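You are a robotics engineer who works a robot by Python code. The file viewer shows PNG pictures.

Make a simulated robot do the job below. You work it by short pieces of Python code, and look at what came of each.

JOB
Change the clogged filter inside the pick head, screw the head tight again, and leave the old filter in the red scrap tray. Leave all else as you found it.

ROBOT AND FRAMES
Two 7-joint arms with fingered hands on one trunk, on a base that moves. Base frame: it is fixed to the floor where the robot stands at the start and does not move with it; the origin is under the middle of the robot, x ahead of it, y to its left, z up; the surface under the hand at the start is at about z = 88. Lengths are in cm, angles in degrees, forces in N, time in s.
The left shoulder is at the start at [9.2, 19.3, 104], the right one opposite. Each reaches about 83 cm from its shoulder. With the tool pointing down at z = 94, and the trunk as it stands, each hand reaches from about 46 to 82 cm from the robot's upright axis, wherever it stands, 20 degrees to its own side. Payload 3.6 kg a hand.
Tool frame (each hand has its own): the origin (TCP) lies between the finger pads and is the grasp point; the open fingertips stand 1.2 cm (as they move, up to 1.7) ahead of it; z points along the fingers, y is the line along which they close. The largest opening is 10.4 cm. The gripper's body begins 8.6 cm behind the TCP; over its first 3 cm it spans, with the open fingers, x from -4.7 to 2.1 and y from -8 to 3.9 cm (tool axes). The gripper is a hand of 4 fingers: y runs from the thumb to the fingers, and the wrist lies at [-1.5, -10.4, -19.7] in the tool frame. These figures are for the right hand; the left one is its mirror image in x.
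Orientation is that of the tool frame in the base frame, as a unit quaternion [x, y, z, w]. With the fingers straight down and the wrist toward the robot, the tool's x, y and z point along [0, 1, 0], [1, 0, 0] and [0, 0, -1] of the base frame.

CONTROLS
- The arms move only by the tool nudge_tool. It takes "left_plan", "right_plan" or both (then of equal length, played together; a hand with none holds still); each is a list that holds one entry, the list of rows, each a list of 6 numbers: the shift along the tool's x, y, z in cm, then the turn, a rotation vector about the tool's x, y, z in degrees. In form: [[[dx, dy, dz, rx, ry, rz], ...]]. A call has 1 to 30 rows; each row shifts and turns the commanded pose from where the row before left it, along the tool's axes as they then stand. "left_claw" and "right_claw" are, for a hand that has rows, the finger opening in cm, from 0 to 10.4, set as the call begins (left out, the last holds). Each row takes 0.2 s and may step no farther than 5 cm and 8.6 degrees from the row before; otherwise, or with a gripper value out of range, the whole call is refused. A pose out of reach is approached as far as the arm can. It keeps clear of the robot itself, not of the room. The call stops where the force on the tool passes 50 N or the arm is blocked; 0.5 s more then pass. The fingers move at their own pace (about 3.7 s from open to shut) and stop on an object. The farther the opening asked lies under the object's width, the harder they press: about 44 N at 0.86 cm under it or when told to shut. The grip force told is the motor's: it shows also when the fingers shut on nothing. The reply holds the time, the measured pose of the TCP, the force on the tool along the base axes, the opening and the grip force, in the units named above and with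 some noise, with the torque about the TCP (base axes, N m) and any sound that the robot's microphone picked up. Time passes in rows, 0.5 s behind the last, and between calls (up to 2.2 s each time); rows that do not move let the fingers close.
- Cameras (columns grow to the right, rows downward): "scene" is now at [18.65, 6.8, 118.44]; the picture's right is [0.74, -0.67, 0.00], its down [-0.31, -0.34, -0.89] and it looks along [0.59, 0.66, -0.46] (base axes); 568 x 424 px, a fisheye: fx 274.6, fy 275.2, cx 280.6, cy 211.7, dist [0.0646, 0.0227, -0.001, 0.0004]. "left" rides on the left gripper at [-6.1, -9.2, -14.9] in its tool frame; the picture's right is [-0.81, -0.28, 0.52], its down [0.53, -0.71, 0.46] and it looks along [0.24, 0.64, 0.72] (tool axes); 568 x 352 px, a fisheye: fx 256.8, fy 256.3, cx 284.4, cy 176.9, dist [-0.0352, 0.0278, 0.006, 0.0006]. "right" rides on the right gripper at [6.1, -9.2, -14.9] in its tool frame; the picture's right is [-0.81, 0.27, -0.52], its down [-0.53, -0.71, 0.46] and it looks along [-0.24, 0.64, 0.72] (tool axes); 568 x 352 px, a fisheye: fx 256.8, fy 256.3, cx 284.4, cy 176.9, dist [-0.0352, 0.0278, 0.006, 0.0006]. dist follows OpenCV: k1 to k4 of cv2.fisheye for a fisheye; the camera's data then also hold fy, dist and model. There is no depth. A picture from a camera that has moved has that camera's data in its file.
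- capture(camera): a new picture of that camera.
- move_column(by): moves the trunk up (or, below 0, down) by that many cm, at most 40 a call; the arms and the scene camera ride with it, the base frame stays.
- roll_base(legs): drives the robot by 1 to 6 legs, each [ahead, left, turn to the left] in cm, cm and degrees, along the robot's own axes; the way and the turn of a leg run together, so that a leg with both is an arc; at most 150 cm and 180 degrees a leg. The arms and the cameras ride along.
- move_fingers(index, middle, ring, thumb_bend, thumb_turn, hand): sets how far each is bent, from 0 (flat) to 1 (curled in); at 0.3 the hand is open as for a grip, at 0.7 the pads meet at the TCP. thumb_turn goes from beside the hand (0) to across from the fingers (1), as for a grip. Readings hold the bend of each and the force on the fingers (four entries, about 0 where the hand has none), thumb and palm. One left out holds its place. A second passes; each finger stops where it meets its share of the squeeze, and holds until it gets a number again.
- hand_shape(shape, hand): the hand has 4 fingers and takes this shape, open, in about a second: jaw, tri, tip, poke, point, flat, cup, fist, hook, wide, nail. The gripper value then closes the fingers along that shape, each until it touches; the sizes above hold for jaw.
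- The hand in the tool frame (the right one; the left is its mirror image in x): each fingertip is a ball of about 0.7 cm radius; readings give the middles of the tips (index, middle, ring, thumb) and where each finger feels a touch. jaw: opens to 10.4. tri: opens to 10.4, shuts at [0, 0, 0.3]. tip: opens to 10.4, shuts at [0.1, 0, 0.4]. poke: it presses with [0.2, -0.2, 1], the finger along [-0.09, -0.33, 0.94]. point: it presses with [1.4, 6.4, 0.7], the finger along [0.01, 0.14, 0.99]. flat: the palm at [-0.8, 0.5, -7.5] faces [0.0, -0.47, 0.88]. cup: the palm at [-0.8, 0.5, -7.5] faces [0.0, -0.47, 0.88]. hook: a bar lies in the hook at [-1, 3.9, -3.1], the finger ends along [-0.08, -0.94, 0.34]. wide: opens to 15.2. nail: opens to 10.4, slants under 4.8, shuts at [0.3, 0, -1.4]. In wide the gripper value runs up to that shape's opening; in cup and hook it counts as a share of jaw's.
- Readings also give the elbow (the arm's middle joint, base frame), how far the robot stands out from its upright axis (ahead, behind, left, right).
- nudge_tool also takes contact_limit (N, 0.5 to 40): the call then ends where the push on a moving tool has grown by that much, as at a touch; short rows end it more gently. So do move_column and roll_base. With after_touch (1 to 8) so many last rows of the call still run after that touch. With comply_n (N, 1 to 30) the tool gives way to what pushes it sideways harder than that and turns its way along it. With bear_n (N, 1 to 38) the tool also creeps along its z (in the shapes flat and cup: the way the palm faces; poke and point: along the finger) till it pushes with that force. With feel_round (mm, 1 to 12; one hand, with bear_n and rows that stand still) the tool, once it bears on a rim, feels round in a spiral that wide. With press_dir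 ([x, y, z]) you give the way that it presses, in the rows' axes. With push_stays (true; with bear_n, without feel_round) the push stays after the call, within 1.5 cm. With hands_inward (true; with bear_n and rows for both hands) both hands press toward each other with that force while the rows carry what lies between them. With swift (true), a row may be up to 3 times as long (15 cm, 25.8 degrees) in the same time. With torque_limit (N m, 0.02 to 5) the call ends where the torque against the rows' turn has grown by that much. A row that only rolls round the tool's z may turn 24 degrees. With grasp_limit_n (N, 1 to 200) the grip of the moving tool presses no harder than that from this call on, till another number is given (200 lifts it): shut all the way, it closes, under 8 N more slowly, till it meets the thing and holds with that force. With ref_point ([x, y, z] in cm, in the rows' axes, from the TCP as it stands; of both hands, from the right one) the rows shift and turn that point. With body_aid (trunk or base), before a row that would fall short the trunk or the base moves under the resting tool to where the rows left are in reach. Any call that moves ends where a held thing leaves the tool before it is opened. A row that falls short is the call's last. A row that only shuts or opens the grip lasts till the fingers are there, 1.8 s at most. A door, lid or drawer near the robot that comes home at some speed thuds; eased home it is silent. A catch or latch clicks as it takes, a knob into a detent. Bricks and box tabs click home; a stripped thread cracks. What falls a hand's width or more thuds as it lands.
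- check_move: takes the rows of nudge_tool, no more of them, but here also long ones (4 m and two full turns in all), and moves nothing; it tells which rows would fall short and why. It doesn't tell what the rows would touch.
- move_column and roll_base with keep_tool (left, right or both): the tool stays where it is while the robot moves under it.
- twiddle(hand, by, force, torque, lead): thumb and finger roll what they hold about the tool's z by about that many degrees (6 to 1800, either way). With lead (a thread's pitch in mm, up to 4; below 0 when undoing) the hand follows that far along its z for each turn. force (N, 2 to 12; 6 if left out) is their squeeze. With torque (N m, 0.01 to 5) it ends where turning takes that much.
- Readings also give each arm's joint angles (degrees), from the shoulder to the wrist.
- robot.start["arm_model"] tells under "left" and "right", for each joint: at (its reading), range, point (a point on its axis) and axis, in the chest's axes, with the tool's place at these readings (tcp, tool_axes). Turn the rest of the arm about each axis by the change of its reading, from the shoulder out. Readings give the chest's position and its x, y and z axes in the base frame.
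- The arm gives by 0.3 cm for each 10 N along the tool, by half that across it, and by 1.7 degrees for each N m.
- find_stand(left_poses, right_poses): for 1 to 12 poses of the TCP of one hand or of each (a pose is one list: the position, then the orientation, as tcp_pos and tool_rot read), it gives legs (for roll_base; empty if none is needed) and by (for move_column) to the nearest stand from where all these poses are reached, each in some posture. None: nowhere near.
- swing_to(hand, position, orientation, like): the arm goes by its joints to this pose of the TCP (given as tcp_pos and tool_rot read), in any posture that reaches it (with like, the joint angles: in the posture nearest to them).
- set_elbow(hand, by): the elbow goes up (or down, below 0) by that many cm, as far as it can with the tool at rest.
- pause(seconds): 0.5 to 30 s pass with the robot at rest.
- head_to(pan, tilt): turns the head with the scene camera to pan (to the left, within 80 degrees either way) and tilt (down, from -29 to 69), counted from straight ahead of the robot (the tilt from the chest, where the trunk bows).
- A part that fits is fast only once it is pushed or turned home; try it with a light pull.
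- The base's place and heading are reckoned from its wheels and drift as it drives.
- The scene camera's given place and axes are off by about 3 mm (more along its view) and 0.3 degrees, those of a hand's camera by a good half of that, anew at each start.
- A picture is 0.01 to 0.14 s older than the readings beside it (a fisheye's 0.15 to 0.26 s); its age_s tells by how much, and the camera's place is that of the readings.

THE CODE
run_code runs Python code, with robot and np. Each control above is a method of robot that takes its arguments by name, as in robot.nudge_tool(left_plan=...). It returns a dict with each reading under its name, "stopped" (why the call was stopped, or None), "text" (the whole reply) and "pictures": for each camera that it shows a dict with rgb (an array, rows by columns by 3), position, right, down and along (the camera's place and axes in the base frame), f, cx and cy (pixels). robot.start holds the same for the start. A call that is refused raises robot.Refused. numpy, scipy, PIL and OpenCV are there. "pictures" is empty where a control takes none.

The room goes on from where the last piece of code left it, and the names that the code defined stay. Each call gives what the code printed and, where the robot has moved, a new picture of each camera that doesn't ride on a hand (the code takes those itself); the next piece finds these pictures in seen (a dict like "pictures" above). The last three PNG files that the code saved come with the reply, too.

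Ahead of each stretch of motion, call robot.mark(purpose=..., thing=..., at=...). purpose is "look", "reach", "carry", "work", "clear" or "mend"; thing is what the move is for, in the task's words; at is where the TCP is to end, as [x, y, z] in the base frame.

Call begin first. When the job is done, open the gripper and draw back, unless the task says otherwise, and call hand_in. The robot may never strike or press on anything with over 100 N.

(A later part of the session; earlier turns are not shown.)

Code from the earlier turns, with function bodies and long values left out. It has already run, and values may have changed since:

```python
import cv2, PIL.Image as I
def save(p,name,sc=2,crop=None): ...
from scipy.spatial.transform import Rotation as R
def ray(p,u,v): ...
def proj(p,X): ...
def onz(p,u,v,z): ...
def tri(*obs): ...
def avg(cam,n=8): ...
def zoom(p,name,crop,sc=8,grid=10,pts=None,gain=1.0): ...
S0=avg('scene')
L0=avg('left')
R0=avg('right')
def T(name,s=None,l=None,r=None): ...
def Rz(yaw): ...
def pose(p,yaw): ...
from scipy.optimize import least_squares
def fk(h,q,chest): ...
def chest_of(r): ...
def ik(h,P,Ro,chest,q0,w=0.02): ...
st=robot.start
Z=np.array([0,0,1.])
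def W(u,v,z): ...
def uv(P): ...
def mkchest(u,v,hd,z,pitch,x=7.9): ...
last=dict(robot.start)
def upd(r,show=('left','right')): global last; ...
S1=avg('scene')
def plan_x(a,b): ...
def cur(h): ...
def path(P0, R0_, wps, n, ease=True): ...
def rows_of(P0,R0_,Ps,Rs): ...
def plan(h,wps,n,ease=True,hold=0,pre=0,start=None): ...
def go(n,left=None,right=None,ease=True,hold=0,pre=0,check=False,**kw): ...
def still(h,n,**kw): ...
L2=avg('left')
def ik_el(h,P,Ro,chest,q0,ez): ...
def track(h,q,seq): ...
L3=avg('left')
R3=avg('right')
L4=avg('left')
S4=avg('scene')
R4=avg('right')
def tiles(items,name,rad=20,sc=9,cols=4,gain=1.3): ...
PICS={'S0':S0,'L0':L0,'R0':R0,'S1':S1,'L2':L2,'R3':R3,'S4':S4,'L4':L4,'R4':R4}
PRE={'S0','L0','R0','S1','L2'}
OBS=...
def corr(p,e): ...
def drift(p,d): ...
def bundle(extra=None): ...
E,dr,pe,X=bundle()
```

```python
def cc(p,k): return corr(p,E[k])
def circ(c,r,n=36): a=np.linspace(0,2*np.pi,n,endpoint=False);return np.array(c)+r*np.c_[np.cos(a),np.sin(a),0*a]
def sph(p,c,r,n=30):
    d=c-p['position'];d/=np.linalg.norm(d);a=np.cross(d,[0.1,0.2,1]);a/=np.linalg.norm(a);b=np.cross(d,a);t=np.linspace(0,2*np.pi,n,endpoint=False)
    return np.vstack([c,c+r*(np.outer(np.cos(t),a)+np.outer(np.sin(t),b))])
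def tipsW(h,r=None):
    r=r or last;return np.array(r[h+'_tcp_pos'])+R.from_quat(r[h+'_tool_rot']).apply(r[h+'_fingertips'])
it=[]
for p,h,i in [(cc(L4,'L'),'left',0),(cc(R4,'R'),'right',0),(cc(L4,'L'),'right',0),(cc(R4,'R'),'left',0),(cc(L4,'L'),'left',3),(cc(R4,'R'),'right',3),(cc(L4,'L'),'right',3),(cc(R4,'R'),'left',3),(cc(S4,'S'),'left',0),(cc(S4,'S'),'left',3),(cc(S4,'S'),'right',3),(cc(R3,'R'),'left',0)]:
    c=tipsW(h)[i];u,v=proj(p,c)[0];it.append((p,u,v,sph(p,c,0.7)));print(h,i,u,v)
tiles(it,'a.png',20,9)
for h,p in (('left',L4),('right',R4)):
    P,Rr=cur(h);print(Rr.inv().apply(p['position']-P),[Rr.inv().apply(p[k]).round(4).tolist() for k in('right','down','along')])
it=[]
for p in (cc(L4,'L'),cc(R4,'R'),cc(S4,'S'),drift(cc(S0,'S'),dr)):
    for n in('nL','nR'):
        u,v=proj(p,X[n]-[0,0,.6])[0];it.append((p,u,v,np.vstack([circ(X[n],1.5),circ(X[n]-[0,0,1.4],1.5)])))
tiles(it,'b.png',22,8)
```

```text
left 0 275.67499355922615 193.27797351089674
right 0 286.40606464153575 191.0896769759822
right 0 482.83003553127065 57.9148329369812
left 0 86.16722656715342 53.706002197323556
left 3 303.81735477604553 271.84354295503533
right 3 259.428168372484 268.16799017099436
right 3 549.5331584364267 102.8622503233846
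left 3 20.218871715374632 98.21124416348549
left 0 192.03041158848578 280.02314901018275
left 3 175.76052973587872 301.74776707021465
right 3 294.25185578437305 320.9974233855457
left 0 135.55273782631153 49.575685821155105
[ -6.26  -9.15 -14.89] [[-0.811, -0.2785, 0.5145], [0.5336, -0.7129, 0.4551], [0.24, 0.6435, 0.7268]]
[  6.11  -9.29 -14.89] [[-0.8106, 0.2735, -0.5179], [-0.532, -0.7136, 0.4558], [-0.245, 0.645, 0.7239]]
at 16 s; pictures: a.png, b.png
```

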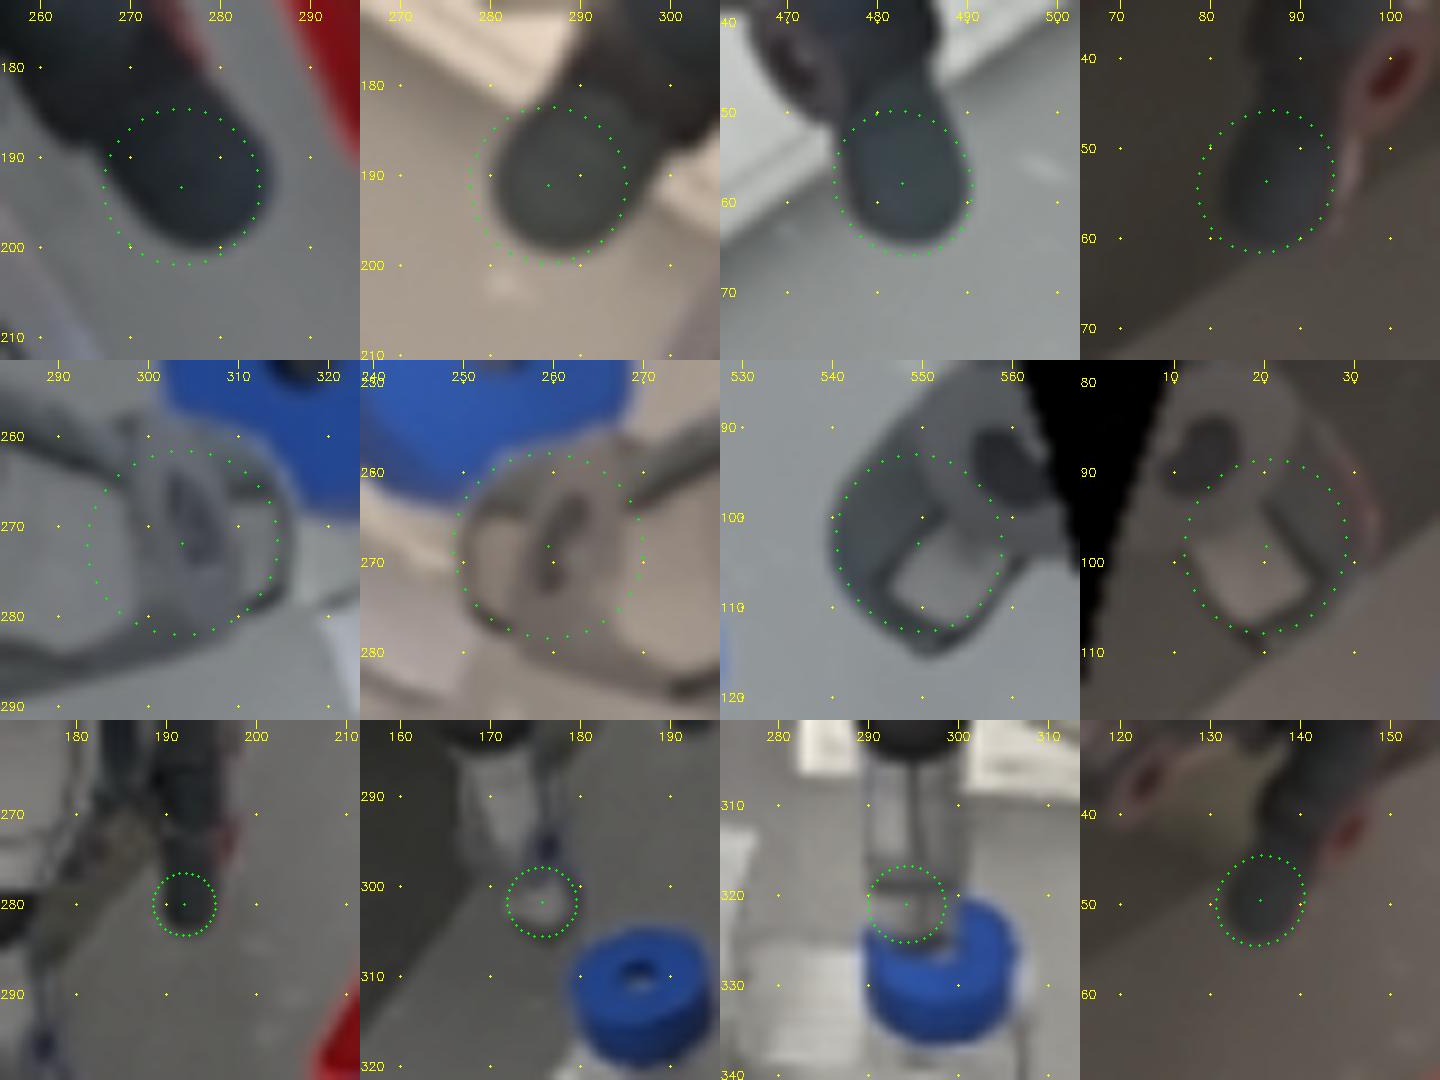

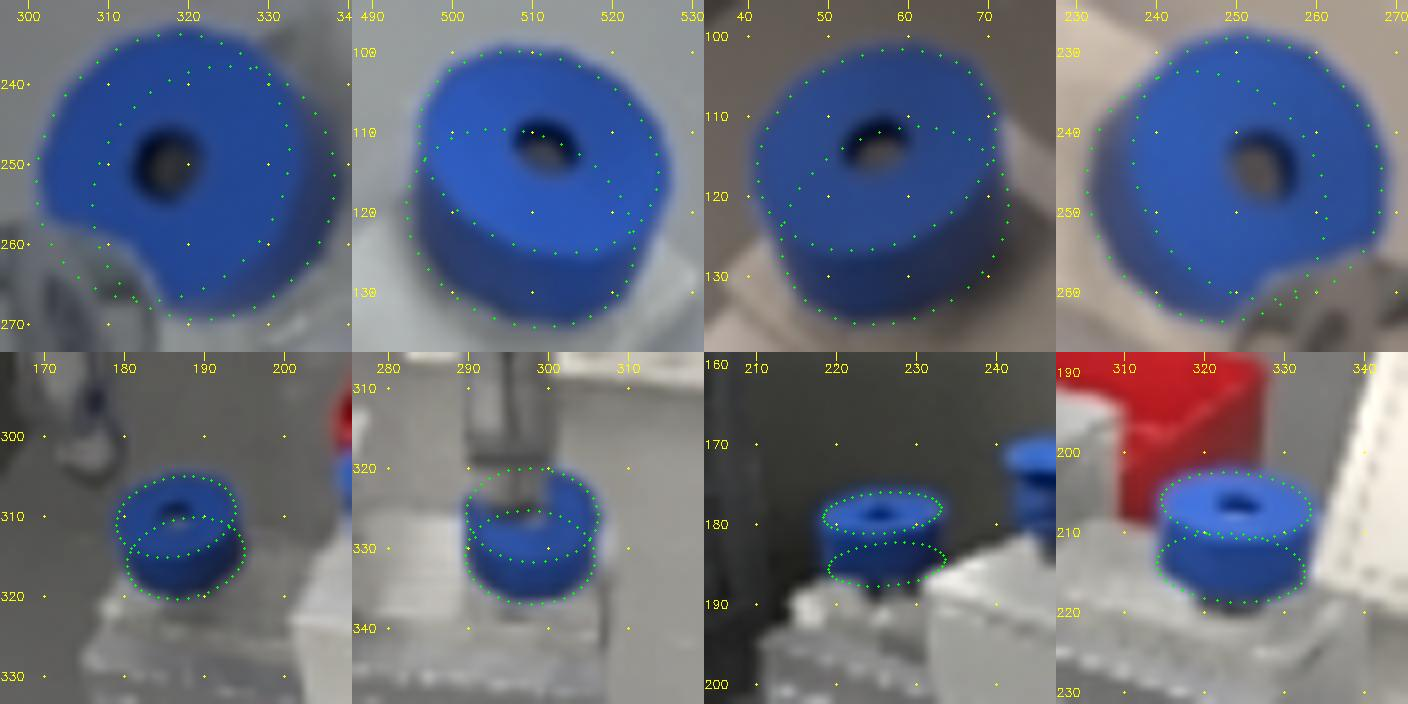

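```python
for i in range(3):
    r=robot.capture(camera='left');print(r.keys(),r['pictures']['left']['position'],r['pictures']['left']['along'].tolist())
print(last['left_tcp_pos'],last['right_tcp_pos'],L3['position'],L4['position'])
for h,p in (('left',L0),('right',R0)):
    P=np.array(st[h+'_tcp_pos']);Rr=R.from_quat(st[h+'_tool_rot']);print(Rr.inv().apply(p['position']-P),[Rr.inv().apply(p[k]).round(4).tolist() for k in('right','down','along')])
tl=tipsW('left')[0];tr_=tipsW('right')[0]
def extra(E,X):
    o=[]
    for p,k,c,m in [(L4,'L',tl,(277.3,192.2)),(R4,'R',tr_,(287.6,190.8)),(L4,'L',tr_,(483.3,58)),(R4,'R',tl,(87,54.5)),(S4,'S',tl,(191.8,280.7)),(R3,'R',tl,(135.5,49.8))]:
        o.append((proj(corr(p,E[k]),c)[0]-m)/1.0)
    return np.concatenate(o+[[(np.linalg.norm(X['nR']-X['nL'])-22)/.05]])
E,dr,pe,X=bundle(extra);print(E,dr)
for n in X:print(n,X[n],uv(X[n]))
```

```text
dict_keys(['stopped', 'text', 'taken', 'pictures']) [ 37.7   44.59 119.  ] [0.5786, 0.3701, -0.7268]
dict_keys(['stopped', 'text', 'taken', 'pictures']) [ 37.7   44.59 119.  ] [0.5786, 0.3701, -0.7268]
dict_keys(['stopped', 'text', 'taken', 'pictures']) [ 37.7   44.59 119.  ] [0.5786, 0.3701, -0.7268]
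[45.33, 52.66, 104.13] [49.58, 31.45, 103.96] [ 37.7  44.6 119. ] [ 37.7   44.59 119.  ]
[ -6.07  -9.19 -14.83] [[-0.8096, -0.2746, 0.5187], [0.5334, -0.7132, 0.4549], [0.2451, 0.645, 0.7239]]
[  6.19  -9.16 -14.91] [[-0.8105, 0.2737, -0.518], [-0.5319, -0.7141, 0.4548], [-0.2454, 0.6442, 0.7245]]
S0 0.15 [-0.01 -0.    0.01 -0.   -0.01 -0.01]
L0 0.46 [ 0.01  0.01 -0.   -0.01  0.03  0.02]
R0 0.25 [-0.   -0.02 -0.02  0.08 -0.04  0.01]
S1 0.22 [-0.   -0.01  0.    0.05  0.01  0.  ]
L2 0.09 [ 0.03 -0.01 -0.01  0.02  0.04 -0.02]
R3 0.13 [ 0.01  0.02  0.01 -0.05  0.04 -0.  ]
S4 0.11 [-0.    0.01 -0.01 -0.06 -0.01 -0.  ]
L4 0.22 [-0.02  0.    0.01  0.01 -0.13  0.02]
R4 0.31 [-0.   -0.01  0.01 -0.01  0.   -0.03]
{'S': array([-0.47, -0.03, -0.11, -0.07, -0.02, -0.15]), 'L': array([-0.02,  0.06,  0.03, -0.  , -0.09,  0.17]), 'R': array([ 0.25, -0.02, -0.04, -0.01, -0.01, -0.03])} [-0.09 -0.24 -0.1 ]
nR [49.43 31.12 99.29] [ -0.17 -11.09  99.29]
nL [44.55 52.6  99.31] [-0.49 10.94 99.31]
c1 [ 45.87  46.73 101.99] [ -0.41   4.92 101.99]
c2 [ 46.42  44.27 102.  ] [ -0.39   2.41 102.  ]
c3 [ 46.96  41.84 102.02] [ -0.37  -0.09 102.02]
c4 [ 47.51  39.38 102.02] [ -0.34  -2.6  102.02]
c5 [ 48.09  36.95 101.99] [ -0.27  -5.1  101.99]
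covNR [45.82 34.64 99.28] [-2.98 -6.89 99.28]
covNL [42.83 47.89 99.23] [-3.15  6.69 99.23]
barNR [47.19 28.56 96.29] [ -2.9  -13.12  96.29]
barNL [41.36 53.81 96.49] [-3.36 12.79 96.49]
plR [42.84 33.81 88.67] [-6.06 -7.09 88.67]
plL [39.76 47.31 88.67] [-6.27  6.76 88.67]
card [64.85 40.23 88.46] [16.8  -5.38 88.46]
speck [62.19 34.89 87.89] [ 13.08 -10.05  87.89]
fN [51.41  8.04 91.19] [ -3.04 -34.08  91.19]
at 16 s; pictures: none, as the robot has not moved
```

```python
C=(X['nR']+X['nL'])/2*[1,1,0];V=(X['nL']-X['nR'])*[1,1,0];V/=np.linalg.norm(V);U=np.cross(V,Z);Y0=np.degrees(np.arctan2(U[1],U[0]));print(C,Y0)
robot.mark(purpose='reach',thing='thumb nuts of the pick head',at=list(W(0,11,99)))
go(6,left=[(W(0,11,99.0),Rz(Y0))],right=[(W(0,-11,99.0),Rz(Y0))],left_claw=4.2,right_claw=4.2)
def snap(n=4):
    return cc(avg('left',n),'L'),cc(avg('right',n),'R'),cc(avg('scene',n),'S')
def nutpts(c): c=np.array(c);return np.vstack([circ(c,1.5),circ(c,.38,12),circ(c-[0,0,1.3],1.5)])
def view(items,name,rad=40,sc=6,cols=3,gain=1.3):
    tiles([(p,*proj(p,c)[0],pts) for p,c,pts in items],name,rad,sc,cols,gain)
L5,R5,S5=snap()
view([(p,c,nutpts(c)) for c in (X['nL'],X['nR']) for p in (L5,R5,S5)],'a.png')
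```

```text
[46.99 41.86  0.  ] 12.811335796230333
t 17.7 stopped: None
   left joints allow a turn about the tool's z of : [190.0, -140.0]
   right joints allow a turn about the tool's z of : [100.0, -60.0]
  left pos [44.56 52.53 98.93] uv [-0.01 10.95 98.93] rot [-0.23  0.11 12.66] F [0.0, -0.3, 0.1] T [0.02, 0.0, 0.01] open 4.17 grip 0.0
     ff [0.0, 0.1, 0.0, 0.0, 0.0, 0.0] tips [[0.01, 2.78, 0.37], [0.88, -0.41, -4.72], [2.44, -0.74, -5.51], [0.04, -2.9, 0.3]] q [62.6, 51.4, -25.0, 114.1, 45.2, -88.3, 35.2] elbow [-31.66  27.57 105.87]
  right pos [49.41 31.19 98.91] uv [ -0.01 -10.94  98.91] rot [ 0.05 -0.25 12.59] F [1.2, 0.0, 0.2] T [0.04, -0.02, -0.04] open 3.95 grip 0.1
     ff [0.0, 0.1, 0.1, 0.1, 0.0, 0.1] tips [[0.03, 2.71, 0.44], [-0.84, -0.32, -4.71], [-2.52, -0.69, -5.47], [0.08, -2.89, 0.33]] q [117.3, 15.2, -96.6, 99.4, -125.9, 80.8, -91.8] elbow [-17.01 -40.32 121.45]
at 18 s; pictures: scene, a.png
```

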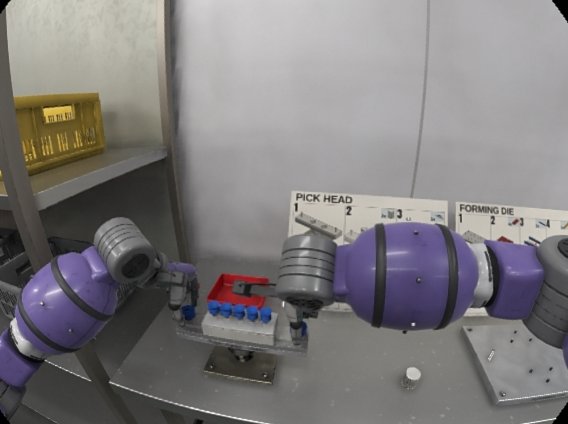

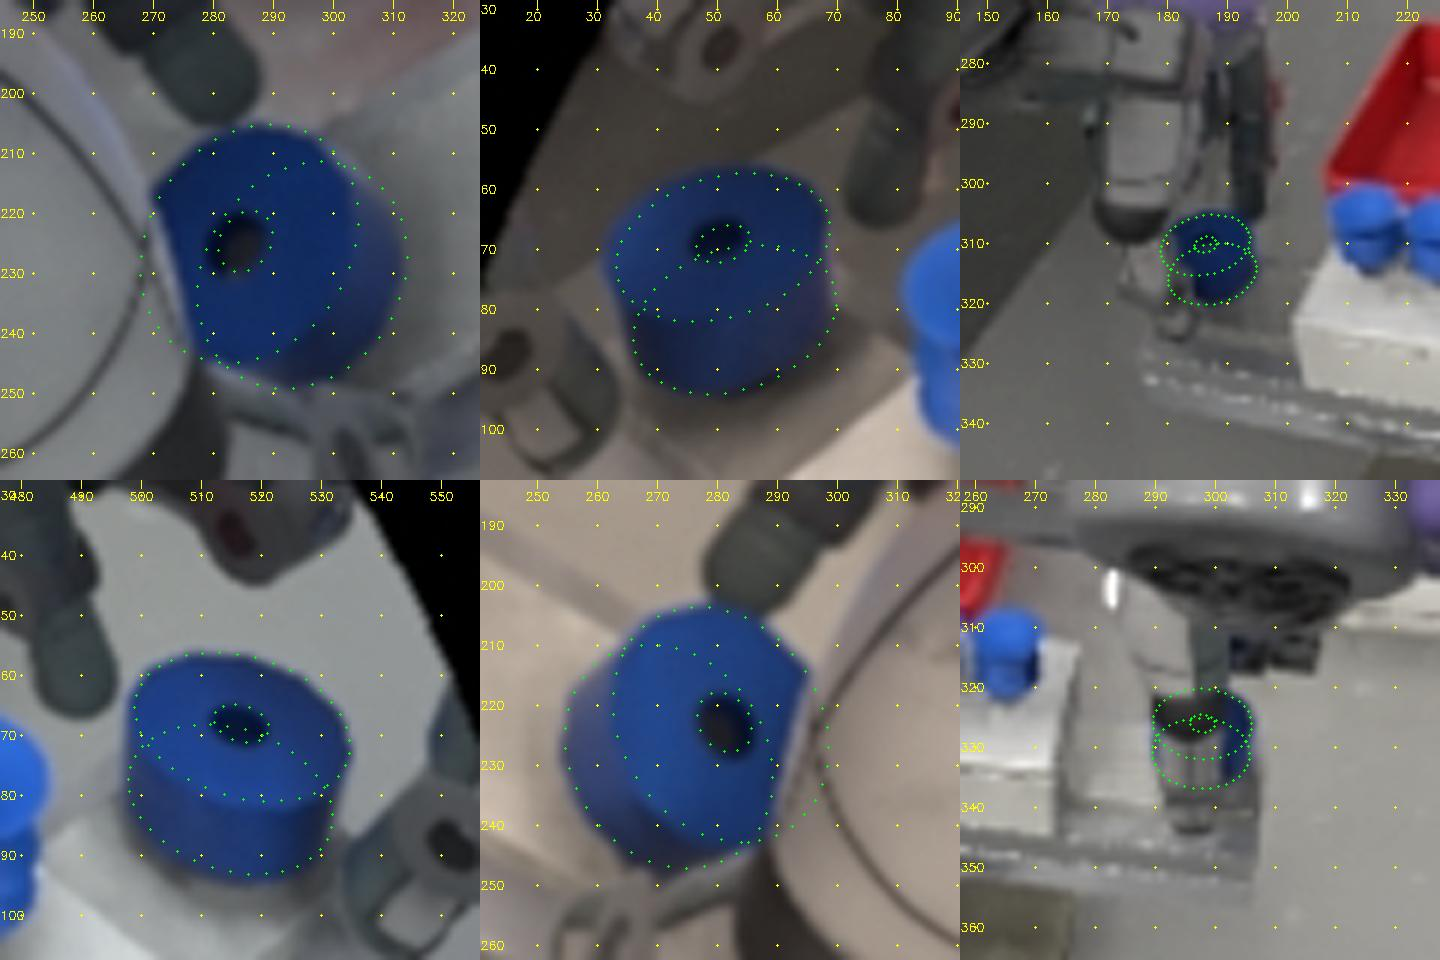

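```python
robot.mark(purpose='work',thing='left thumb nut (unscrew)',at=list(W(0,11,99.2)))
r=upd(robot.twiddle(hand='left',by=-360,force=8,torque=1.0,lead=-1.5),['left'])
L6,R6,S6=snap()
view([(p,c,nutpts(c)) for c in (X['nL'],) for p in (L6,R6,S6)],'a.png')
```

```text
t 31.2 stopped: the arm was blocked (forearm on something outside); the commanded pose is now the measured one
   the left forearm leant on something, up to 20 N : 
   stops so far : 1
   fingers rolled : -120.0
   strokes : 2
  left pos [44.28 52.47 99.15] uv [-0.29 10.95 99.15] rot [ -0.23  -0.12 -19.12] F [-0.2, 0.5, 0.5] T [0.0, 0.0, -0.01] open 3.54 grip 0.1
     ff [0.0, 0.0, 0.0, 0.1, 0.0, 0.0] tips [[-0.03, 2.49, 0.44], [0.83, -0.41, -4.69], [2.56, -0.67, -5.52], [0.03, -2.58, 0.23]] q [123.8, 70.1, -104.6, 105.0, 88.6, -46.3, 5.0] elbow [-32.89  31.87 122.04]
at 31 s; pictures: scene, a.png
```

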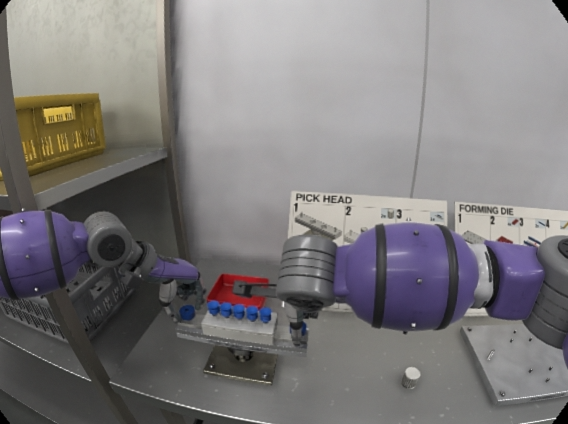

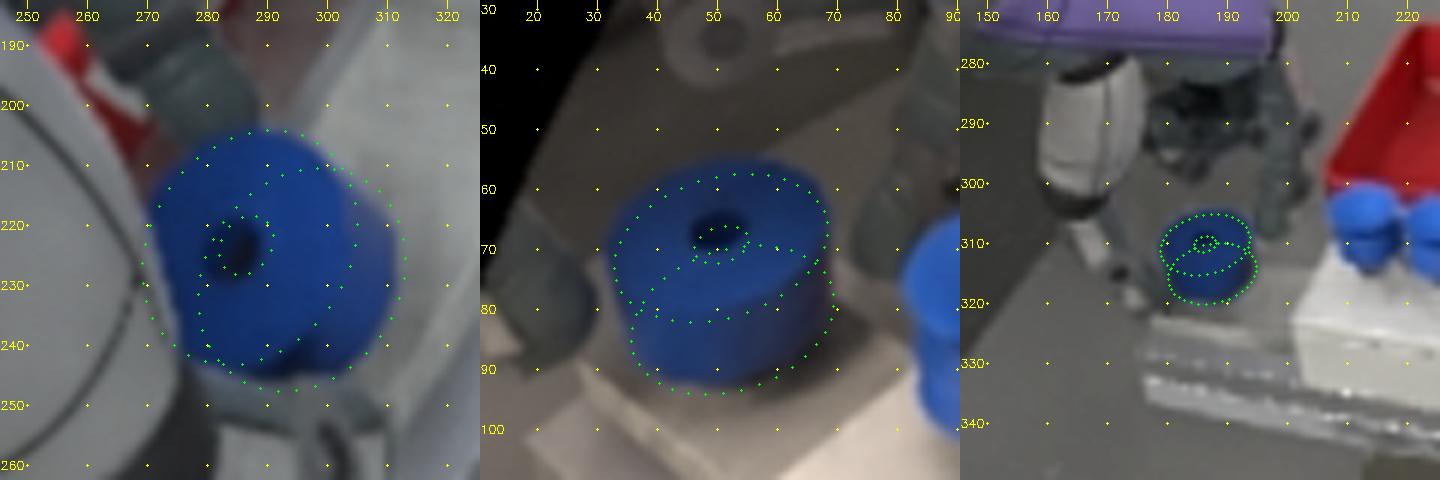

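```python
print(r['text'])
qc=np.array(last['left_joint angles']);chc=chest_of(last);pts=fk('left',qc,chc)[2];print([uv(p) for p in pts])
robot.mark(purpose='mend',thing='left thumb nut (arm away from the shelf post)',at=list(W(0,11,99.15)))
go(10,left=[(W(0,11,99.15),Rz(Y0+20))])
L7,R7,S7=snap()
c=X['nL']+[0,0,.2]
view([(p,c,nutpts(c)) for p in (L7,R7,S7)],'a.png',30,8)
```

```text
t: 31.2
left_tcp_pos: [44.28, 52.47, 99.15]
left_tool_rot: [0.815, 0.58, -0.001, 0.002]
left_wrist_force: [-0.2, 0.5, 0.5]
left_wrist_torque: [0.0, 0.0, -0.01]
left_opening: 3.54
left_grasp_force: 0.1
left_shape: tip
left_bend: [0.55, 0.93, 0.95, 0.56, 1.0]
left_finger forces: [0.0, 0.0, 0.0, 0.1, 0.0, 0.0]
left_fingertips: [[-0.03, 2.49, 0.44], [0.83, -0.41, -4.69], [2.56, -0.67, -5.52], [0.03, -2.58, 0.23]]
left_joint angles: [123.8, 70.1, -104.6, 105.0, 88.6, -46.3, 5.0]
left_elbow: [7.85, 65.64, 122.04]
right_tcp_pos: [49.37, 30.98, 98.95]
right_tool_rot: [0.625, 0.78, 0.002, 0.0]
right_wrist_force: [-0.2, -0.1, 0.3]
right_wrist_torque: [-0.04, 0.01, -0.03]
right_opening: 4.0
right_grasp_force: 0.1
right_shape: tip
right_bend: [0.54, 0.93, 0.95, 0.55, 1.0]
right_finger forces: [0.0, 0.1, 0.1, 0.0, 0.1, 0.0]
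right_fingertips: [[0.03, 2.71, 0.44], [-0.95, -0.31, -4.8], [-2.52, -0.69, -5.47], [0.08, -2.89, 0.33]]
right_joint angles: [117.2, 15.2, -96.6, 99.4, -126.0, 80.8, -91.9]
right_elbow: [39.28, -1.64, 121.62]
the left forearm leant on something, up to 20 N
trunk travel left (down, up): [-43.7, 9.9]
robot x, y, heading: [-1.87, 15.72, 11.6]
stands out: [58.3, 26.0, 54.4, 30.3]
chest position: [2.23, 16.0, 121.44]
chest axes: [[0.8902, 0.1827, -0.4173], [-0.2008, 0.9796, 0.0006], [0.4089, 0.0832, 0.9088]]
head pan, tilt: [10.0, 22.1]
stops so far: 1
stopped: the arm was blocked (forearm on something outside); the commanded pose is now the measured one
fingers rolled: -120.0
strokes: 2
[array([-47.3 ,  -2.87, 120.61]), array([-47.15,   3.93, 120.62]), array([-43.82,  12.66, 121.13]), array([-33.33,  32.01, 122.02]), array([-24.18,  29.04, 121.03]), array([ -8.38,  17.7 , 118.78]), array([ -5.57,  15.93, 114.4 ])]
t 33.6 stopped: None
   left_touch : [None, None, None, [0.06, -1.9, 0.26]]
   left joints allow a turn about the tool's z of : [210.0, -120.0]
   the left forearm leant on something, up to 8 N : 
   stops so far : 1
  left pos [44.68 52.53 99.11] uv [ 0.11 10.92 99.11] rot [-0.09 -0.31 32.61] F [0.3, -0.3, 0.7] T [0.01, 0.01, -0.01] open 3.59 grip 0.0
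     ff [0.1, 0.0, 0.0, 0.0, 0.4, 0.0] tips [[-0.03, 2.49, 0.44], [0.83, -0.41, -4.69], [2.56, -0.67, -5.52], [0.12, -2.57, 0.27]] q [122.9, 62.5, -103.8, 115.2, 53.7, -73.9, 81.2] elbow [-29.66  30.14 122.29]
at 34 s; pictures: scene, a.png
```

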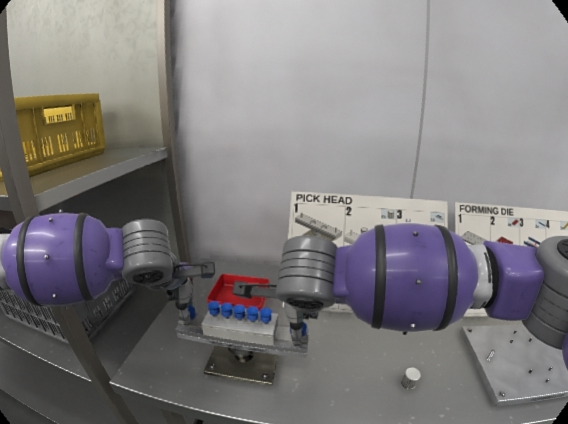

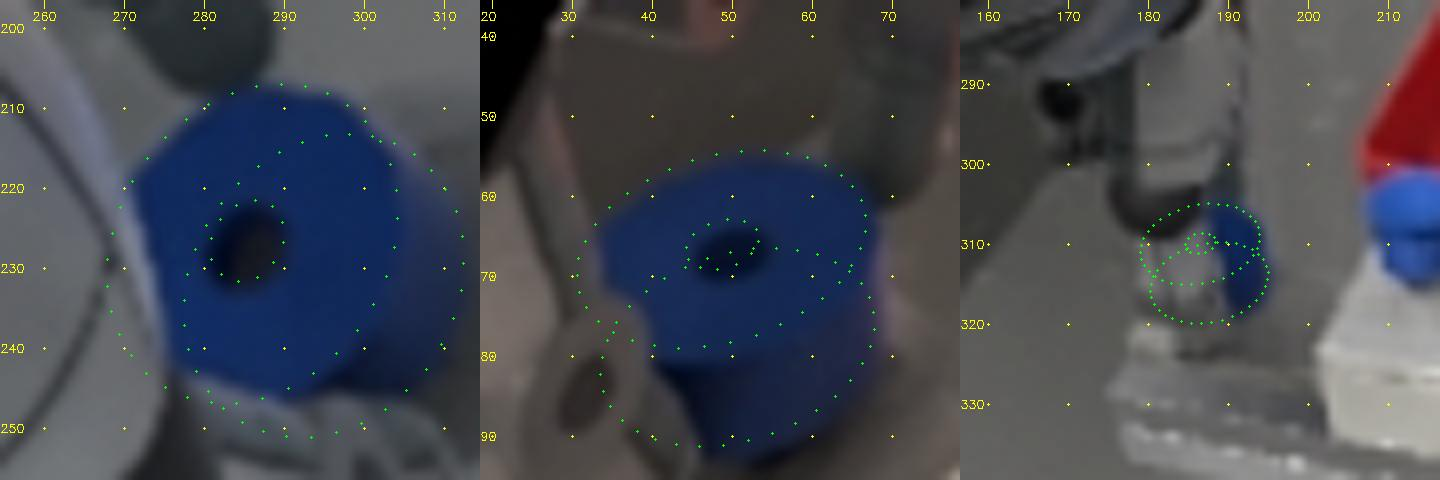

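```python
robot.mark(purpose='work',thing='left thumb nut (unscrew)',at=list(W(0,11,99.3)))
r=upd(robot.twiddle(hand='left',by=-120,force=6,lead=-2.0),['left'])
L8,R8,S8=snap()
c=X['nL']+[0,0,.2]
view([(p,c,nutpts(c)) for p in (L8,R8,S8)],'a.png',30,8)
print(R5['position'],R6['position'],R7['position'],R8['position'])
```

```text
t 49.1 stopped: None
   left_mean force : [0.11, 0.01, -0.4]
   right_mean force : [0.04, -0.11, 0.16]
   stops so far : 1
   fingers rolled : -120.0
   strokes : 3
  left pos [44.45 52.64 99.35] uv [-0.09 11.08 99.35] rot [ 0.11 -0.2  33.03] F [-0.2, 0.0, 0.4] T [0.02, 0.0, -0.02] open 3.66 grip 0.0
     ff [0.0, 0.0, 0.1, 0.1, 0.0, 0.0] tips [[0.07, 2.46, 0.38], [0.92, -0.38, -4.82], [2.56, -0.67, -5.52], [-0.05, -2.47, 0.4]] q [122.8, 62.8, -103.5, 115.8, 53.6, -74.6, 81.5] elbow [-29.7   30.14 122.51]
[ 38.98  34.98 114.08] [ 39.    34.93 114.09] [ 39.11  34.86 113.98] [ 39.11  34.86 113.97]
at 49 s; pictures: scene, a.png
```

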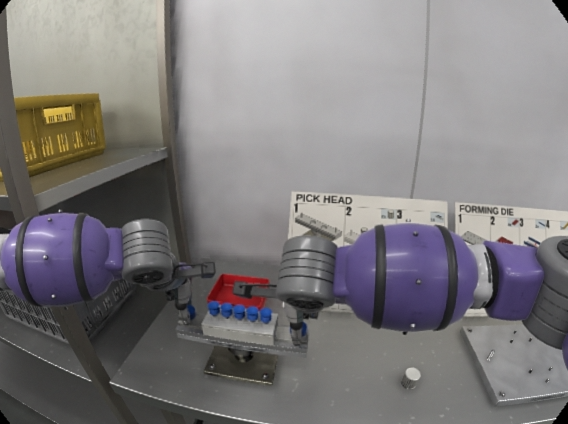

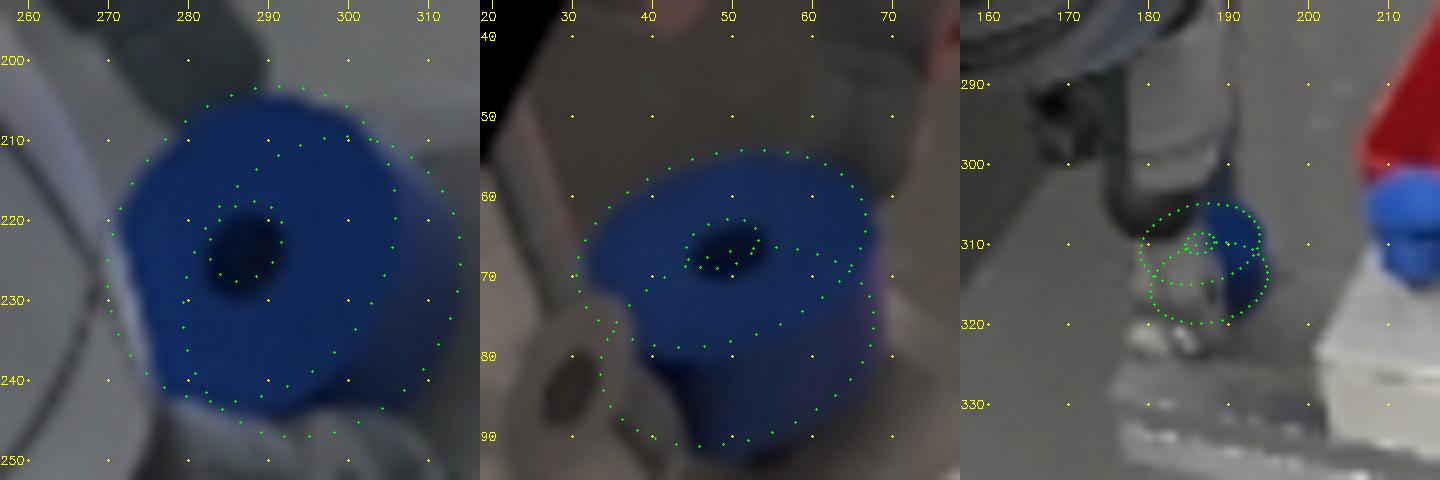

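```python
def holec(p,u,v,rad=8):
    u=int(round(u));v=int(round(v));im=p['rgb'][v-rad:v+rad+1,u-rad:u+rad+1].astype(float);b=im[...,2]-im[...,0]
    yy,xx=np.mgrid[-rad:rad+1,-rad:rad+1];rr=np.hypot(xx,yy);bg=np.median(b[(rr>rad-1.5)&(rr<=rad)])
    w=np.clip((bg-b)/bg-0.15,0,0.45)*(rr<=rad);return np.array([u+(w*xx).sum()/w.sum(),v+(w*yy).sum()/w.sum()])
def zon(p,uv_,c):
    o,d=ray(p,*uv_);s=((c-o)[:2]@d[:2])/(d[:2]@d[:2]);return o+s*d
for a,b in ((L5,R5),(L6,R6),(L7,R7),(L8,R8)):
    ha=holec(a,*proj(a,X['nL']+[0,0,.1])[0],9);hb=holec(b,*proj(b,X['nL']+[0,0,.1])[0])
    print(hb,uv(zon(b,hb,X['nL'])),uv(tri((a,*ha),(b,*hb))[0]))
r=upd(robot.twiddle(hand='left',by=-720,force=6,lead=-1.0),['left'])
L9,R9,S9=snap()
c=X['nL']+[0,0,.35]
view([(p,c,nutpts(c)) for p in (L9,R9,S9)],'a.png',30,8)
hb=holec(R9,*proj(R9,c)[0]);print(hb,uv(zon(R9,hb,c)))
```

```text
[50.12 68.22] [-0.06 11.05 99.42] [-0.03 11.1  99.37]
[49.9  65.92] [-0.03 11.03 99.66] [ 0.02 11.19 99.47]
[50.08 67.41] [ 0.07 10.97 99.34] [ 0.11 11.16 99.18]
[49.78 67.04] [ 0.06 10.98 99.38] [ 0.02 11.1  99.28]
t 59.3 stopped: the arm was blocked (forearm on something outside); the commanded pose is now the measured one
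   the left forearm leant on something, up to 15 N : 
   stops so far : 2
   fingers rolled : -100.0
   strokes : 2
  left pos [44.34 52.51 99.41] uv [-0.22 10.98 99.41] rot [  0.67  -0.04 -20.46] F [-0.6, -0.2, -0.2] T [0.01, 0.03, 0.0] open 3.72 grip 0.0
     ff [0.1, 0.0, 0.1, 0.0, 0.1, 0.0] tips [[-0.03, 2.49, 0.39], [0.82, -0.45, -4.69], [2.56, -0.67, -5.52], [0.02, -2.55, 0.28]] q [122.9, 70.0, -103.3, 104.9, 88.7, -46.9, 3.4] elbow [-33.1   32.17 122.18]
[49.51 65.85] [-0.1  11.07 99.57]
at 59 s; pictures: scene, a.png
```

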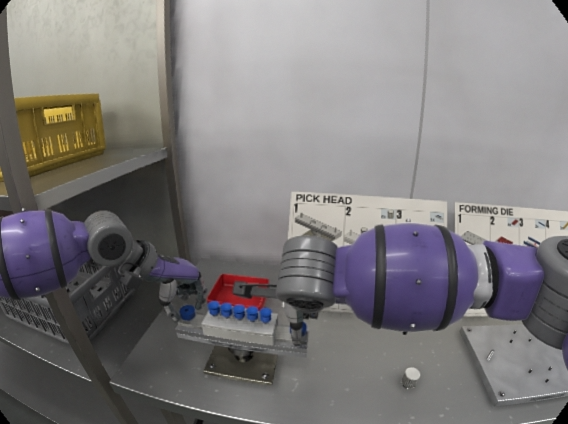

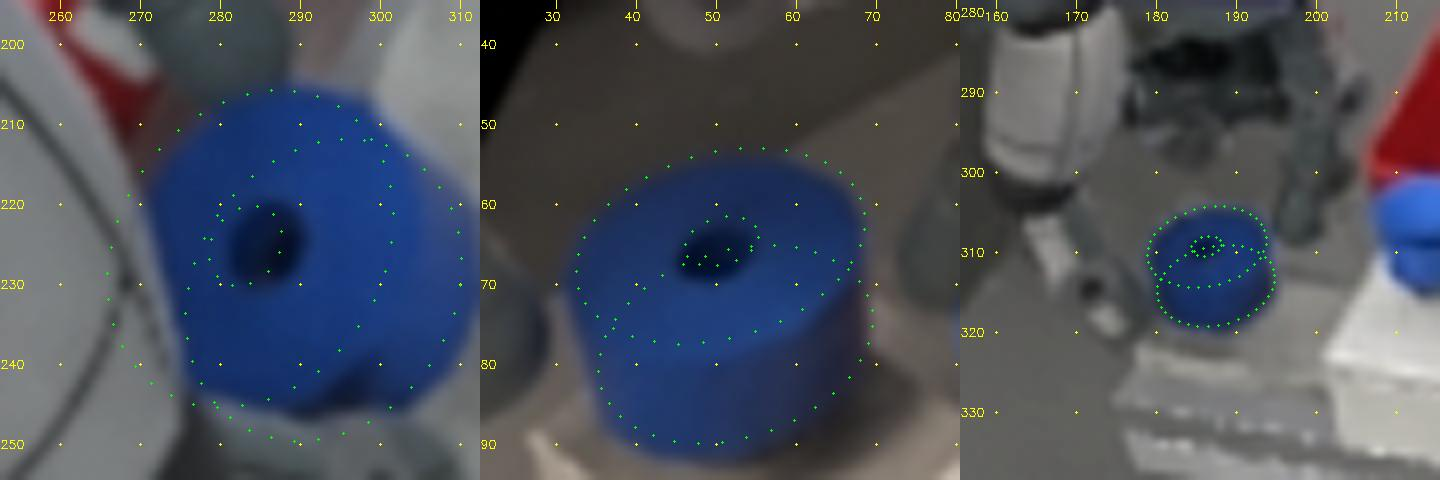

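```python
robot.mark(purpose='mend',thing='left thumb nut (arm away from the shelf post)',at=list(W(0,11,99.2)))
go(6,left=[(W(0,11,99.2),Rz(Y0))])
print(robot.check_move(left_plan=[[[0,0,0,0,0,-20]]*6])['text'])
L10,R10,S10=snap()
c=X['nL']+[0,0,.15]
view([(p,c,nutpts(c)) for p in (L10,R10,S10)],'a.png',30,8)
def shift(a,b,box):
    x0,y0,x1,y1=box;g=lambda p:cv2.cvtColor(p['rgb'],cv2.COLOR_RGB2GRAY).astype(np.float32)
    M=np.array([[1,0,x0],[0,1,y0]],np.float32)
    cc_,M=cv2.findTransformECC(g(a)[y0:y1,x0:x1],g(b),M,cv2.MOTION_TRANSLATION,(3,100,1e-5),None,1)
    return M[:,2]-[x0,y0]
for b in (R5,R6,R7,R8,R9,R10):
    s=shift(R5,b,(70,75,130,130));hb=holec(b,*(np.array([50.1,68])+s));print(s,hb-s,uv(zon(R5,hb-s,X['nL'])))
save(R10,'b.png',2)
```

```text
t 60.9 stopped: None
   left joints allow a turn about the tool's z of : [190.0, -140.0]
   the left forearm leant on something, up to 8 N : 
   stops so far : 2
  left pos [44.62 52.45 99.18] uv [ 0.04 10.85 99.18] rot [-0.22 -0.46 12.91] F [-0.1, -0.3, 0.4] T [0.0, 0.0, -0.01] open 3.72 grip 0.1
     ff [0.0, 0.0, 0.0, 0.0, 0.1, 0.0] tips [[-0.03, 2.49, 0.39], [0.82, -0.45, -4.69], [2.56, -0.67, -5.52], [0.02, -2.55, 0.28]] q [121.6, 67.7, -102.2, 114.1, 59.3, -60.1, 57.6] elbow [-31.92  31.31 122.01]
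every row is in reach
left fingertips at the last pose, as now bent (base frame): [[42.9, 54.4, 98.7], [44.3, 51.7, 103.9], [43.3, 50.4, 104.8], [46.4, 50.7, 98.9]]
[0. 0.] [50.12 68.21] [-0.06 11.05 99.42]
[-0.11 -1.51] [49.95 67.6 ] [-0.07 11.05 99.49]
[ 0.05 -0.77] [50.03 68.18] [-0.07 11.05 99.43]
[-0.18 -0.72] [49.96 67.77] [-0.07 11.05 99.47]
[-0.2  -1.34] [49.88 66.73] [-0.06 11.05 99.58]
[-0.27 -0.75] [50.12 67.49] [-0.06 11.04 99.5 ]
at 61 s; pictures: scene, a.png, b.png
```

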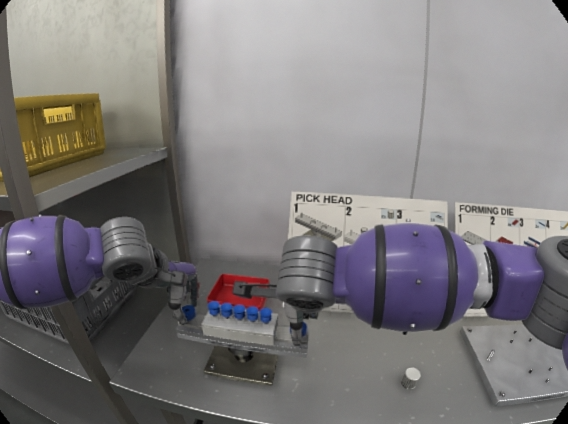

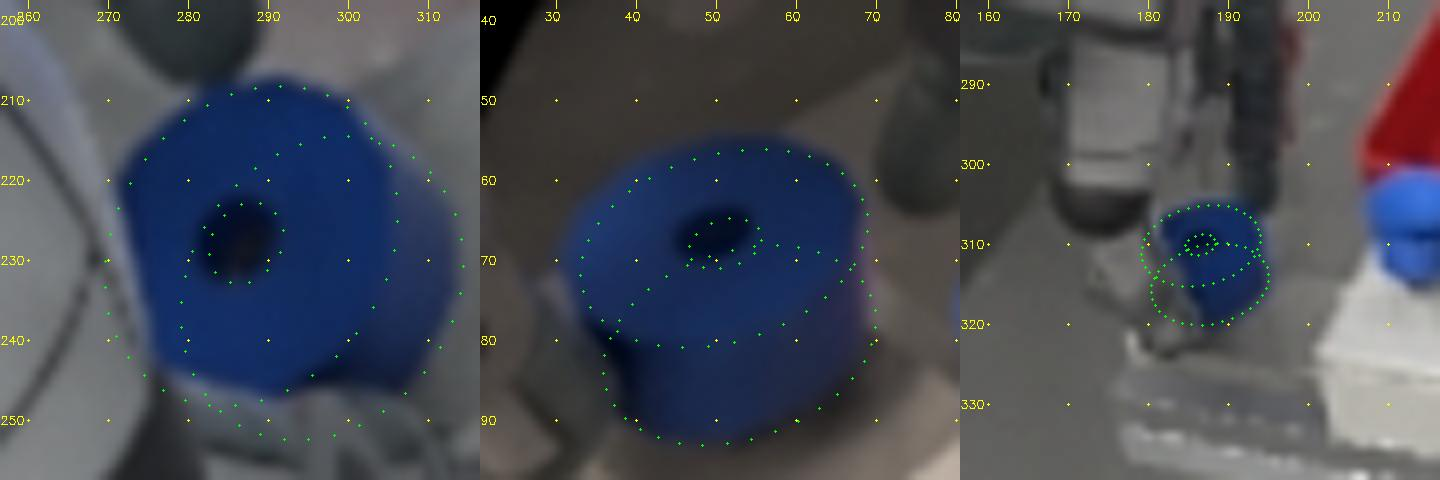

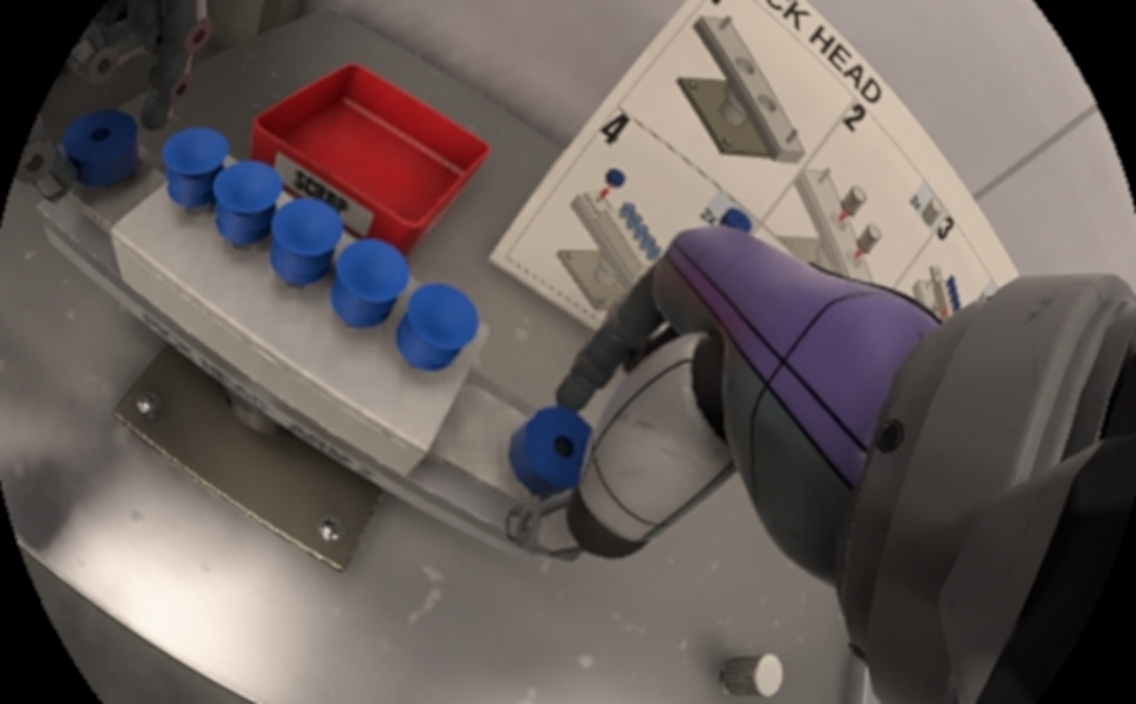

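```python
def toolcam(h,p):
    s=1 if h=='right' else -1;q=dict(p)
    q['position']=np.array([6.1*s,-9.2,-14.9]);q['right']=np.array([-0.8104,0.2738*s,-0.518*s]);q['down']=np.array([-0.5323*s,-0.7137,0.4552]);q['along']=np.array([-0.245*s,0.6446,0.7241])
    return corr(q,E[h[0].upper()])
def nut_in_tool(h,ztop):
    p=toolcam(h,avg(h,3));g=proj(p,[0,0,ztop])[0]
    for i in range(3): g=holec(p,*g,9)
    return g,onz(p,*g,ztop)
def nd(h,rows,quiet=False,**kw):
    if 'claw' in kw: kw[h+'_claw']=kw.pop('claw')
    r=robot.nudge_tool(**{h+'_plan':[[[float(x) for x in w] for w in rows]]},**kw);last.update(r)
    ex={k:v for k,v in r.items() if k not in robot.start and 'joints allow' not in k and k!='stops so far' and not k.startswith('right' if h=='left' else 'left')}
    print(r['t'],r['stopped'],uv(r[h+'_tcp_pos']),(R.from_quat(r[h+'_tool_rot'])*Rz(Y0).inv()).as_euler('xyz',degrees=True),'F',r[h+'_wrist_force'],'Tz',r[h+'_wrist_torque'][2],'op',r[h+'_opening'],'g',r[h+'_grasp_force'],r[h+'_finger forces'],ex)
    return r
g,o=nut_in_tool('left',-0.24);print(g,o)
robot.mark(purpose='work',thing='left thumb nut (unscrew)',at=list(W(0,11,99.3)))
nd('left',[[0.1,-0.05,0,0,0,0]],claw=2.0,grasp_limit_n=6)
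print(nut_in_tool('left',-0.24))
```

```text
[286.37 227.81] [ 0.17 -0.3  -0.24]
61.6 None [ 0.14 10.97 99.24] [-0.13 -0.34  0.1 ] F [-0.4, -0.2, -0.3] Tz 0.03 op 2.98 g 6.2 [0.1, 0.0, 0.0, 0.0, 0.4, 0.0] {'left_touch': [None, None, None, [-0.2, -1.79, 0.28]]}
(array([285.64, 226.23]), array([ 0.18, -0.16, -0.24]))
at 62 s; pictures: scene
```

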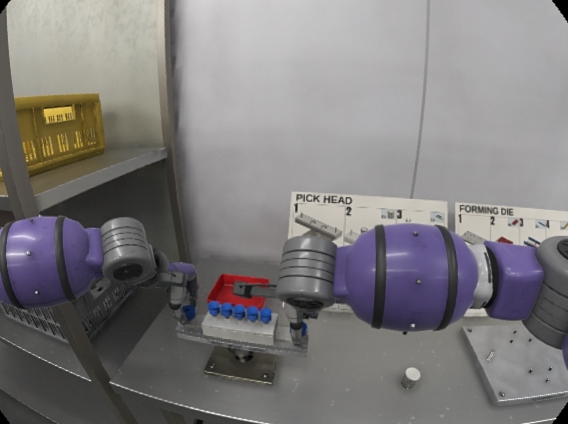

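```python
print(nut_in_tool('left',-0.2),nut_in_tool('right',-0.35))
r=nd('left',[[0,0,0,0,0,-a] for a in (12,24,24,24,24,12)])
print(nut_in_tool('left',-0.2))
r=nd('left',[[0,0,-.15,0,0,0],[0]*6,[0]*6])
print(nut_in_tool('left',-0.2),r['left_fingertips'],r['left_joint angles'])
L10,R10,S10=snap()
c=X['nL']+[0,0,.15]
view([(p,c,nutpts(c)) for p in (L10,R10,S10)],'a.png',30,8)
```

```text
(array([285.65, 226.23]), array([ 0.2 , -0.13, -0.2 ])) (array([281.73, 223.2 ]), array([-0.12,  0.11, -0.35]))
63.2 None [-0.02 10.96 99.16] [ -0.28  -0.31 120.11] F [-2.9, 0.1, 0.5] Tz 0.02 op 2.62 g 6.0 [6.5, 0.0, 0.0, 0.0, 4.9, 0.0] {'left_touch': [[0.11, 1.45, 0.42], None, None, [-0.08, -1.58, 0.32]]}
(array([283.31, 224.64]), array([ 0.33,  0.08, -0.2 ]))
63.8 None [-0.04 10.94 99.2 ] [ -0.26  -0.19 120.37] F [-2.8, 0.8, -1.9] Tz -0.02 op 2.61 g 5.8 [6.4, 0.0, 0.0, 0.1, 4.6, 0.0] {'left_mean force': [-2.85, 0.41, -1.64], 'left_touch': [[0.12, 1.44, 0.38], None, None, [-0.14, -1.63, 0.3]]}
(array([283.99, 224.33]), array([ 0.27,  0.08, -0.2 ])) [[0.0, 1.99, 0.36], [0.85, -0.29, -5.74], [2.51, -0.35, -6.5], [-0.01, -2.17, 0.29]] [129.6, 30.2, -120.0, 75.6, 96.6, -107.5, 160.7]
at 64 s; pictures: scene, a.png
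```

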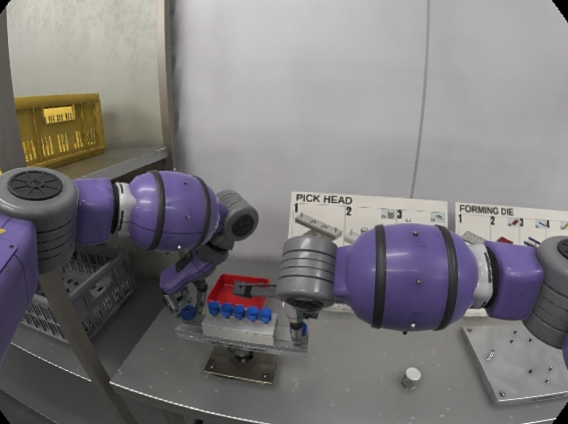

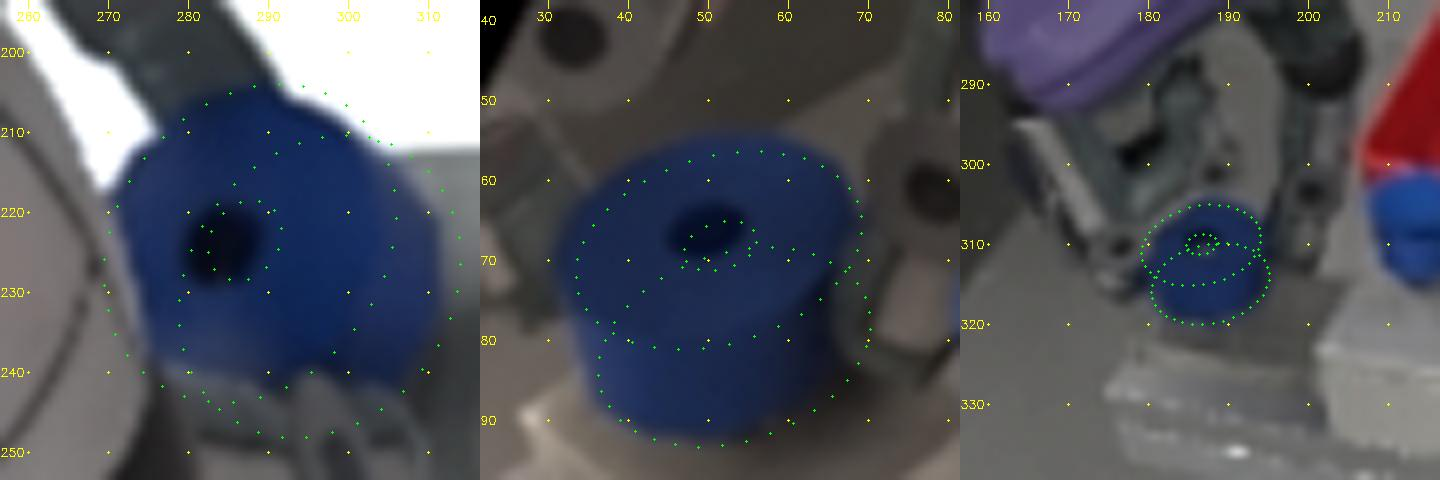

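```python
def sideview(p,P,Rr,name=None,xoff=0,yr=(-9,7),zr=(-10,3),sc=40):
    ys=np.arange(yr[0],yr[1],1/sc);zs=np.arange(zr[0],zr[1],1/sc);yy,zz=np.meshgrid(ys,zs)
    px=proj(p,P+Rr.apply(np.c_[0*yy.ravel()+xoff,yy.ravel(),zz.ravel()])).astype(np.float32)
    im=cv2.remap(np.clip(p['rgb']*1.5,0,255).astype(np.uint8),px[:,0].reshape(yy.shape),px[:,1].reshape(yy.shape),cv2.INTER_CUBIC)
    for y in range(yr[0],yr[1]):
        for z in range(zr[0],zr[1]): cv2.circle(im,(int((y-yr[0])*sc),int((z-zr[0])*sc)),3 if y==0 or z==0 else 1,(255,255,0),-1)
    return im
a=sideview(S9,np.array([44.34,52.51,99.41]),Rz(-20.46));b=sideview(S10,*cur('left'))
I.fromarray(np.hstack([a,b])).save('a.png');save(R10,'b.png',2);save(L10,'c.png',2)
```

```text
at 64 s; pictures: a.png, b.png, c.png
```

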